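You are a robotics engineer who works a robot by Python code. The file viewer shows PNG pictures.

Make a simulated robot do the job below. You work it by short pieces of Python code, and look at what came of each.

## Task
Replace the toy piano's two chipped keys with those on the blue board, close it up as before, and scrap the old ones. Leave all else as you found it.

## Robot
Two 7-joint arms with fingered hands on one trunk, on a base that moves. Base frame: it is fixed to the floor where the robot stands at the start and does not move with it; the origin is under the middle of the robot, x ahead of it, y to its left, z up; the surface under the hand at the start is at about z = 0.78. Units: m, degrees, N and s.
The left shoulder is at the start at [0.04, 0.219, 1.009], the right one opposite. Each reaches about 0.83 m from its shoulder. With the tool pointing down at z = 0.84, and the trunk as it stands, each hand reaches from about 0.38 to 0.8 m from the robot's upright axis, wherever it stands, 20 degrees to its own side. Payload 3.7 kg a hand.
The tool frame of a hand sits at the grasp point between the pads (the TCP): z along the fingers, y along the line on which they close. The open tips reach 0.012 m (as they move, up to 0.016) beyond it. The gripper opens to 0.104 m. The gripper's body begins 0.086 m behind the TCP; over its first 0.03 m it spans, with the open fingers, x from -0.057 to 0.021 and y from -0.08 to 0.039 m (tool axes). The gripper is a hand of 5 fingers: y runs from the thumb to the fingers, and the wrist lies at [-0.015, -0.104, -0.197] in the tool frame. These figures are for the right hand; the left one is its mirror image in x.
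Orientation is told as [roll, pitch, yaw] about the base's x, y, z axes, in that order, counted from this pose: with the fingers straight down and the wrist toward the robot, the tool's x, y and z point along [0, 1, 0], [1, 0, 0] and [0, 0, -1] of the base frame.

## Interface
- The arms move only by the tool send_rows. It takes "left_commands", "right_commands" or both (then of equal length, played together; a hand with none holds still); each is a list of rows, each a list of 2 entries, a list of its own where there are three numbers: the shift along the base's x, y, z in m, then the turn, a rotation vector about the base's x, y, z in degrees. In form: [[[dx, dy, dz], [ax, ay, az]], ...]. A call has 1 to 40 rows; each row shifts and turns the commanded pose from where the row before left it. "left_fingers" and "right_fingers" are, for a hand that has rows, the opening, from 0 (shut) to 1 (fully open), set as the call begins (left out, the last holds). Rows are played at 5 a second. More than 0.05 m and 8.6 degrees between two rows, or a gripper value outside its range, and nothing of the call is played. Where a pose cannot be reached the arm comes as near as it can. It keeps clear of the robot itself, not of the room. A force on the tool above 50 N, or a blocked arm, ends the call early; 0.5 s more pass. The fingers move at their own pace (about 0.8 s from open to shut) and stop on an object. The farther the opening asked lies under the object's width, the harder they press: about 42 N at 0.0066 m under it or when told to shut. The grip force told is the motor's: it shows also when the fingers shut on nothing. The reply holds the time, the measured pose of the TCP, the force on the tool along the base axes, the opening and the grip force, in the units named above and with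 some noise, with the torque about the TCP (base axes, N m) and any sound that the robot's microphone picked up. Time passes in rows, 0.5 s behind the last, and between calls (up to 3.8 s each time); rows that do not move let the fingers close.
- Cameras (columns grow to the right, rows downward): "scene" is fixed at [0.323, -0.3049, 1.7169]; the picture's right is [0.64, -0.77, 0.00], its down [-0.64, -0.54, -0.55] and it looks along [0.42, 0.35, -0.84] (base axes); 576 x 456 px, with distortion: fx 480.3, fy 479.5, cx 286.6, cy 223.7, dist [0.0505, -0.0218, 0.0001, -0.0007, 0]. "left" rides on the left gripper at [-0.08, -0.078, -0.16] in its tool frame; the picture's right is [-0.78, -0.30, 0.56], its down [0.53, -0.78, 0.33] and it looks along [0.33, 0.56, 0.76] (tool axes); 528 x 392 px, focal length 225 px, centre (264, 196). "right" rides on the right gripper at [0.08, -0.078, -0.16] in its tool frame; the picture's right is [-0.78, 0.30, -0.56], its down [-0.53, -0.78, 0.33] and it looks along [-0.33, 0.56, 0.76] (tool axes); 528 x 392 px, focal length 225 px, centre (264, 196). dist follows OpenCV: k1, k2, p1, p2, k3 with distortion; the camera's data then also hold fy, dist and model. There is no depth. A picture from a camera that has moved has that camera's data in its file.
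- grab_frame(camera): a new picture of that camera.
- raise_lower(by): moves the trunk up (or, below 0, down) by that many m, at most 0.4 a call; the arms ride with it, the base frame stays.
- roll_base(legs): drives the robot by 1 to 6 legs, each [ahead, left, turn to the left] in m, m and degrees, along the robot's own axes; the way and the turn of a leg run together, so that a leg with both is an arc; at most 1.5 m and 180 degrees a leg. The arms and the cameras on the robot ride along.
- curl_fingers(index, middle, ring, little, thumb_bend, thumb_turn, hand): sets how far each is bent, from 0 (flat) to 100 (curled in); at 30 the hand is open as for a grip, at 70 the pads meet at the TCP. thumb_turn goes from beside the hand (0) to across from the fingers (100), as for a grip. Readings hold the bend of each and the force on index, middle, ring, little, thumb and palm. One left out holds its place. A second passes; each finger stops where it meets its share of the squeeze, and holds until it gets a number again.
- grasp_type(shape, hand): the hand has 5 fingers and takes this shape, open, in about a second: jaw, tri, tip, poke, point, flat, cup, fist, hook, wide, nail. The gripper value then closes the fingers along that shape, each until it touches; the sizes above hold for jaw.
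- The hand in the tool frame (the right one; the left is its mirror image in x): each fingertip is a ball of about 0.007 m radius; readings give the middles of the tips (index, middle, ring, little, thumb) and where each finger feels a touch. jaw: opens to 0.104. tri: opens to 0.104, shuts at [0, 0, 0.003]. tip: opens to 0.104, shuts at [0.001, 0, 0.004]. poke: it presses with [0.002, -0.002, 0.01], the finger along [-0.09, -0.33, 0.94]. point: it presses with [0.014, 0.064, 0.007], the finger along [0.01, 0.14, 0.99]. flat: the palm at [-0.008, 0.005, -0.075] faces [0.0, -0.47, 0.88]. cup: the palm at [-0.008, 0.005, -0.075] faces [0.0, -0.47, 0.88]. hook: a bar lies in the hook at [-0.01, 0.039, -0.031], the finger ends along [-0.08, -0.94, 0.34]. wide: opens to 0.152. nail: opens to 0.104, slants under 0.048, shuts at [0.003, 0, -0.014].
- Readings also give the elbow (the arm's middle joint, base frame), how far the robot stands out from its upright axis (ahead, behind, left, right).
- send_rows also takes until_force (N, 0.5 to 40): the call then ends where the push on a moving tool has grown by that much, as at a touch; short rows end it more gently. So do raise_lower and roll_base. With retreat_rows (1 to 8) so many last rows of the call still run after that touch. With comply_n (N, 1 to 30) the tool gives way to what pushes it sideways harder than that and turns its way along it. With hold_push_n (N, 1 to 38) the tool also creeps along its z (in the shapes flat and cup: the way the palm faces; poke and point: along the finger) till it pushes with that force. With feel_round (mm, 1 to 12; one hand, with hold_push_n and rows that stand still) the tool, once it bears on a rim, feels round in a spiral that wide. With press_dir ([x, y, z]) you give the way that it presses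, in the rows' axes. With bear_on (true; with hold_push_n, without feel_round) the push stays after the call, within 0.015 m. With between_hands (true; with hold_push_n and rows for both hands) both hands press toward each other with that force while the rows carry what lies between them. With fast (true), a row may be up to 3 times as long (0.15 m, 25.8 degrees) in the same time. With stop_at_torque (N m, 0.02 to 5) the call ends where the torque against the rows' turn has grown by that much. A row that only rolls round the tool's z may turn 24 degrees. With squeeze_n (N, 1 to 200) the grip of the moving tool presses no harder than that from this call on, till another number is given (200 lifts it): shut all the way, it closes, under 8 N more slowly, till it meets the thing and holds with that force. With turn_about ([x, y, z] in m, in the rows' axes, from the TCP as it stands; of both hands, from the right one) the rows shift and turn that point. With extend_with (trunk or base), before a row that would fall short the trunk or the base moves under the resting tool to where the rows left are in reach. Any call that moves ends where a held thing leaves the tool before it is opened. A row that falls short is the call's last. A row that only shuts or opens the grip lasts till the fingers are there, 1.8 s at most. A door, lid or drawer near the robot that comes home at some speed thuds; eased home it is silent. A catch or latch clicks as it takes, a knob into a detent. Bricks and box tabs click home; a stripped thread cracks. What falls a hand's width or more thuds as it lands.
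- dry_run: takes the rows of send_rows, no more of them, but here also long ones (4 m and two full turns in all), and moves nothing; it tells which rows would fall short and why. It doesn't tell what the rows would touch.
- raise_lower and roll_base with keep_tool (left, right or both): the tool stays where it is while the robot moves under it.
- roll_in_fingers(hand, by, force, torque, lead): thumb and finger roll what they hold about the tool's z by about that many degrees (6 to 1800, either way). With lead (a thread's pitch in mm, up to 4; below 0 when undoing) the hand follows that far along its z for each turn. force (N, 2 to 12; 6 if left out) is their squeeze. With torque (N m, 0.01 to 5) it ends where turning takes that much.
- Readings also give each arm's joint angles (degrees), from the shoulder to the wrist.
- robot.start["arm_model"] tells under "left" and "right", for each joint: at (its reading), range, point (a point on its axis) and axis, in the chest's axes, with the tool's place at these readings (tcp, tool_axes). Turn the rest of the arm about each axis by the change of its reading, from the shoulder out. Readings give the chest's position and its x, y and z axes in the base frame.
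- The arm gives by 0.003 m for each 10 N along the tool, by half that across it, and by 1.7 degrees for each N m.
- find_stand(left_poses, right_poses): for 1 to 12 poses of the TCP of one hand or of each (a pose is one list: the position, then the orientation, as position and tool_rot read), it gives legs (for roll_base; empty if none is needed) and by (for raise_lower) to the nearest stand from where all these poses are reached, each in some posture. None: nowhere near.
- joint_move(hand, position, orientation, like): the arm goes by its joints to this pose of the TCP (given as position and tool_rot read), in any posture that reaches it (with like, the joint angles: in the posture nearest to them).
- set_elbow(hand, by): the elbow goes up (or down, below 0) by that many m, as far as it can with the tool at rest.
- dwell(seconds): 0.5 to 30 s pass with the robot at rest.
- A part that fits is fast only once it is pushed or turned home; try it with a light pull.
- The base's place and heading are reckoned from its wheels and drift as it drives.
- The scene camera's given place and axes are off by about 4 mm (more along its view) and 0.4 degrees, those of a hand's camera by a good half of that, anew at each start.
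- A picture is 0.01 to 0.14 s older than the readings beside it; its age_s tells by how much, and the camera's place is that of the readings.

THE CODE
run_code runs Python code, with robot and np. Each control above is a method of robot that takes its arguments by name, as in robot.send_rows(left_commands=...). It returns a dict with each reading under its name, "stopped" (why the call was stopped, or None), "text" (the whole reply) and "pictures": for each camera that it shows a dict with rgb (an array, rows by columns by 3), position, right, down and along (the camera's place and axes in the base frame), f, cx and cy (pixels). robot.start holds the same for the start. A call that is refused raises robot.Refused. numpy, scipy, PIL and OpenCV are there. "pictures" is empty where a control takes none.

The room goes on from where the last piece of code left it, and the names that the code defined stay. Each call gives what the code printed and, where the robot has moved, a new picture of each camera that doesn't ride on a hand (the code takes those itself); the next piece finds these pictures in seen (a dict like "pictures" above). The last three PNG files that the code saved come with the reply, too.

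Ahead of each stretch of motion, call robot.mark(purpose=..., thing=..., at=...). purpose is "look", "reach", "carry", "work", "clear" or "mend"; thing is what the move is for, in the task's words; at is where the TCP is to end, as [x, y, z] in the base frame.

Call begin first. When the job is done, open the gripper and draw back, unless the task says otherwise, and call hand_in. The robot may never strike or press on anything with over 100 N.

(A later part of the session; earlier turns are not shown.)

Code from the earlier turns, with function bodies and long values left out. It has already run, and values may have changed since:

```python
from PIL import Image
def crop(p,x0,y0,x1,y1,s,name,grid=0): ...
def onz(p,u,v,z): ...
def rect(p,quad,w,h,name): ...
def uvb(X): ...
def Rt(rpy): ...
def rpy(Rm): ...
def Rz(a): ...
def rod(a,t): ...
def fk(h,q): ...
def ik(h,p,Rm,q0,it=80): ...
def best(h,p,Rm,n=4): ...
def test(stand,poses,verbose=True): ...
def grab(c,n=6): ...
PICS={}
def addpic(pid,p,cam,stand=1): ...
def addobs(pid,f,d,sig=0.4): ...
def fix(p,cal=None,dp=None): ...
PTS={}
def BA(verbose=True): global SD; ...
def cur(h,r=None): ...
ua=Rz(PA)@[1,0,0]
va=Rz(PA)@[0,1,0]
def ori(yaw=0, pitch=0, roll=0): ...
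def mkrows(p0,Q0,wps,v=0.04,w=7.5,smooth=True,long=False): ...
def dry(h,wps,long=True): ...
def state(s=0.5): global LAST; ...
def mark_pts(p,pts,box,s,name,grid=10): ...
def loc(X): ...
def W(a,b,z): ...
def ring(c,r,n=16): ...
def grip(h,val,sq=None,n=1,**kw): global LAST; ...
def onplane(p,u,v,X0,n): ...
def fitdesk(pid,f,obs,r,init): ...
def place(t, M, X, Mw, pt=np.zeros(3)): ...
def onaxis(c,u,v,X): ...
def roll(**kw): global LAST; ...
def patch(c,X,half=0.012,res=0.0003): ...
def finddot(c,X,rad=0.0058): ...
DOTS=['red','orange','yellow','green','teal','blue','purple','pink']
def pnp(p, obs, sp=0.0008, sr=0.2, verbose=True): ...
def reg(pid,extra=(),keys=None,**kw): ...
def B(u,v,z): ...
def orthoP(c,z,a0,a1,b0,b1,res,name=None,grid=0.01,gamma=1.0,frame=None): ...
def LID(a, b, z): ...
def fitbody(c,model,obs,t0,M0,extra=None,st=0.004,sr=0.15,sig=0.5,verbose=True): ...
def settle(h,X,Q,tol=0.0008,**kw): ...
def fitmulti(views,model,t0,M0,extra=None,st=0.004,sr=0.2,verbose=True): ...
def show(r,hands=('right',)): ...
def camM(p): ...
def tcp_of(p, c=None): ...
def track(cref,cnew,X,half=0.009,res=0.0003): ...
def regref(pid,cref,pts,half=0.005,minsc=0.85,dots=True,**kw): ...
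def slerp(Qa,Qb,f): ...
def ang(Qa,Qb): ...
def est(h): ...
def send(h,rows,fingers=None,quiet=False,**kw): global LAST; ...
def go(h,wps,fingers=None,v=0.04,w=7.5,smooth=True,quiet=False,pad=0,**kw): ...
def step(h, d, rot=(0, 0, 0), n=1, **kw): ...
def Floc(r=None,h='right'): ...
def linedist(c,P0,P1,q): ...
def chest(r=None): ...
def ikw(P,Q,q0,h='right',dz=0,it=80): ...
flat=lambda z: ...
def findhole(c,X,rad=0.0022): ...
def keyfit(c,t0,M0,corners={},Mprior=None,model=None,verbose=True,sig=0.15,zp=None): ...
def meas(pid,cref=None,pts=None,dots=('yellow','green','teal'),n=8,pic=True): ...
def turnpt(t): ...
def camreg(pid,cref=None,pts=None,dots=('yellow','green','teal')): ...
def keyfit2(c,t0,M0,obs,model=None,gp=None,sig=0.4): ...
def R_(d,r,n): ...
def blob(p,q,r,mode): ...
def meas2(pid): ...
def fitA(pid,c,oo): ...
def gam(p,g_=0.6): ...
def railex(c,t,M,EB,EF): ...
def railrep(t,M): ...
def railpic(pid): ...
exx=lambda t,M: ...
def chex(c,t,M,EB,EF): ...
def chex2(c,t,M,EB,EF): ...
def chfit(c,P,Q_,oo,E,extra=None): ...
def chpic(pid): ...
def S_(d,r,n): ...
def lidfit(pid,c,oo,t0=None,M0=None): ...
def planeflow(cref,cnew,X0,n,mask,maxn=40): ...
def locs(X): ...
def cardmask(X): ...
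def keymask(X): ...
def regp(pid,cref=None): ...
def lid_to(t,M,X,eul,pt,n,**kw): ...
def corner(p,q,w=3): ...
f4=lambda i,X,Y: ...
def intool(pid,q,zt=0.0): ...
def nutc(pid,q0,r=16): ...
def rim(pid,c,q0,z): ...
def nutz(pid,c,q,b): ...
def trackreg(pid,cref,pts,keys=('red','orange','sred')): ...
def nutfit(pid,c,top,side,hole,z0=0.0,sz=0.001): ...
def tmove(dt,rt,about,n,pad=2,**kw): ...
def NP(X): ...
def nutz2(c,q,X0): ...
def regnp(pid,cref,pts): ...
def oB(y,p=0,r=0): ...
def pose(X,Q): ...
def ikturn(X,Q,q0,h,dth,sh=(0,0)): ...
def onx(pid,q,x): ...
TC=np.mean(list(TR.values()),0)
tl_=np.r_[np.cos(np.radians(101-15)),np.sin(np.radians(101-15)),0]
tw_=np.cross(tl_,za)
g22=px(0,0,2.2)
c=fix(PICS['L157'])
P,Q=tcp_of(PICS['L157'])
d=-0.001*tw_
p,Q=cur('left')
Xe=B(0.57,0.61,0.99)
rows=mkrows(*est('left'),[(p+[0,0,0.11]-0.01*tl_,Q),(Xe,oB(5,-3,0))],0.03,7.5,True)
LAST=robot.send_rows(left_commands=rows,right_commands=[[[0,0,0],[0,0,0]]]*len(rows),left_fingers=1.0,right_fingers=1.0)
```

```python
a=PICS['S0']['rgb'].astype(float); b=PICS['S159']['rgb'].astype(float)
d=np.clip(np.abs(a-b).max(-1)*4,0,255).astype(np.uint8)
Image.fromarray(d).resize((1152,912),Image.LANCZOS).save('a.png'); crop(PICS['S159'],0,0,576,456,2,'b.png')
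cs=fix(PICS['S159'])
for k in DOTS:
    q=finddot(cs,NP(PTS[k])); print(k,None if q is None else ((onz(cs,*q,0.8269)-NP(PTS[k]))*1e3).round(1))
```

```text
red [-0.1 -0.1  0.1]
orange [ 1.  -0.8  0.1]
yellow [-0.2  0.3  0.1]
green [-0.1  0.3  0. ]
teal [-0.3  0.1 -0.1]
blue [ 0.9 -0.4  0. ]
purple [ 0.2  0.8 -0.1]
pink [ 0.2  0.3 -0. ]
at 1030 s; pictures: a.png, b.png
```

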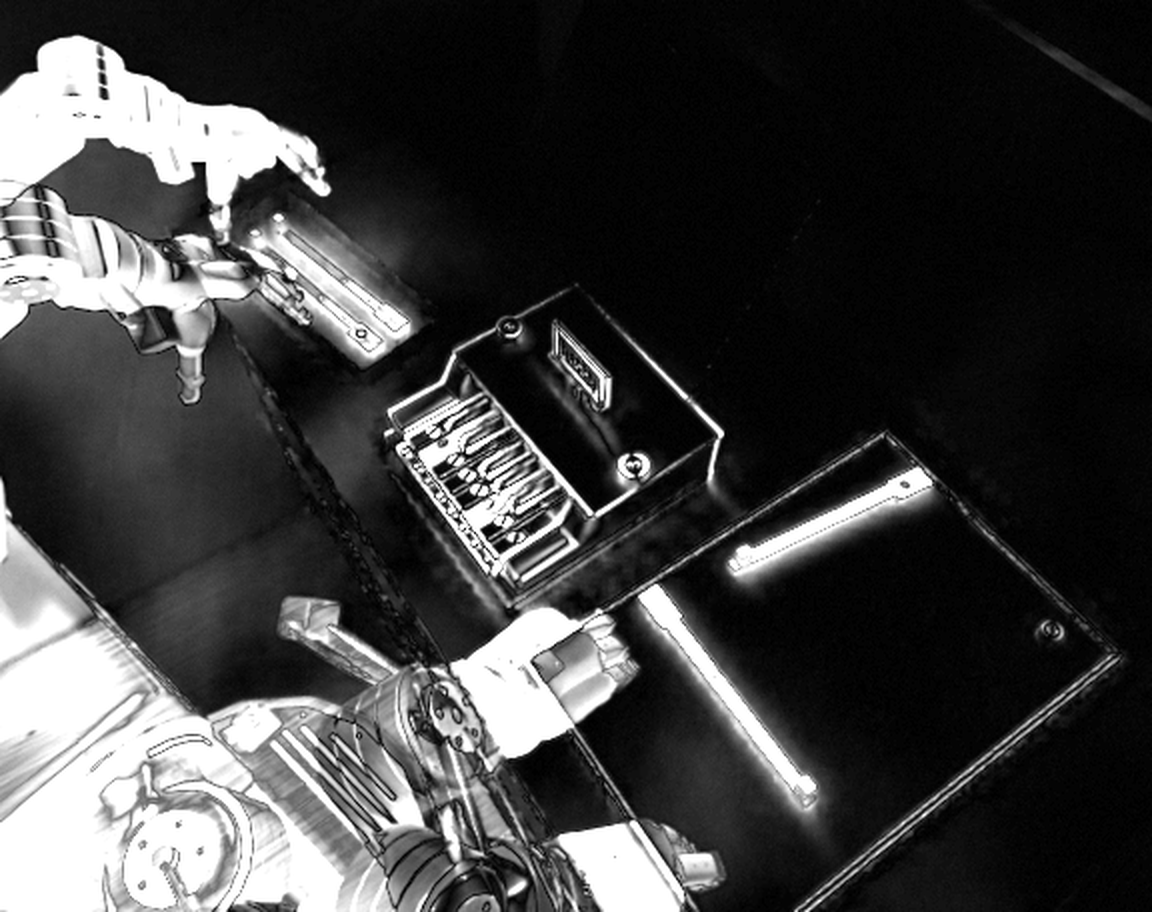

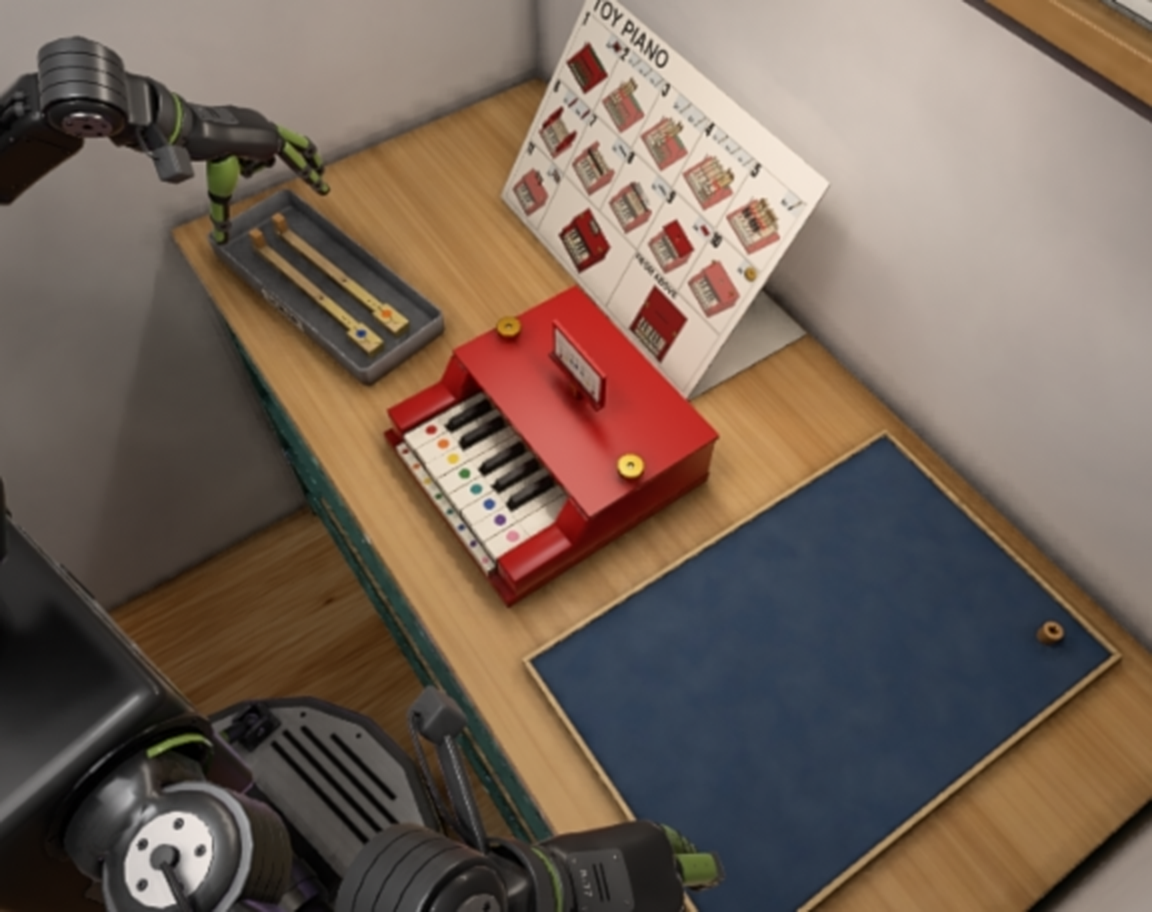

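Request:
hand_in()

```text
Handed in.
```

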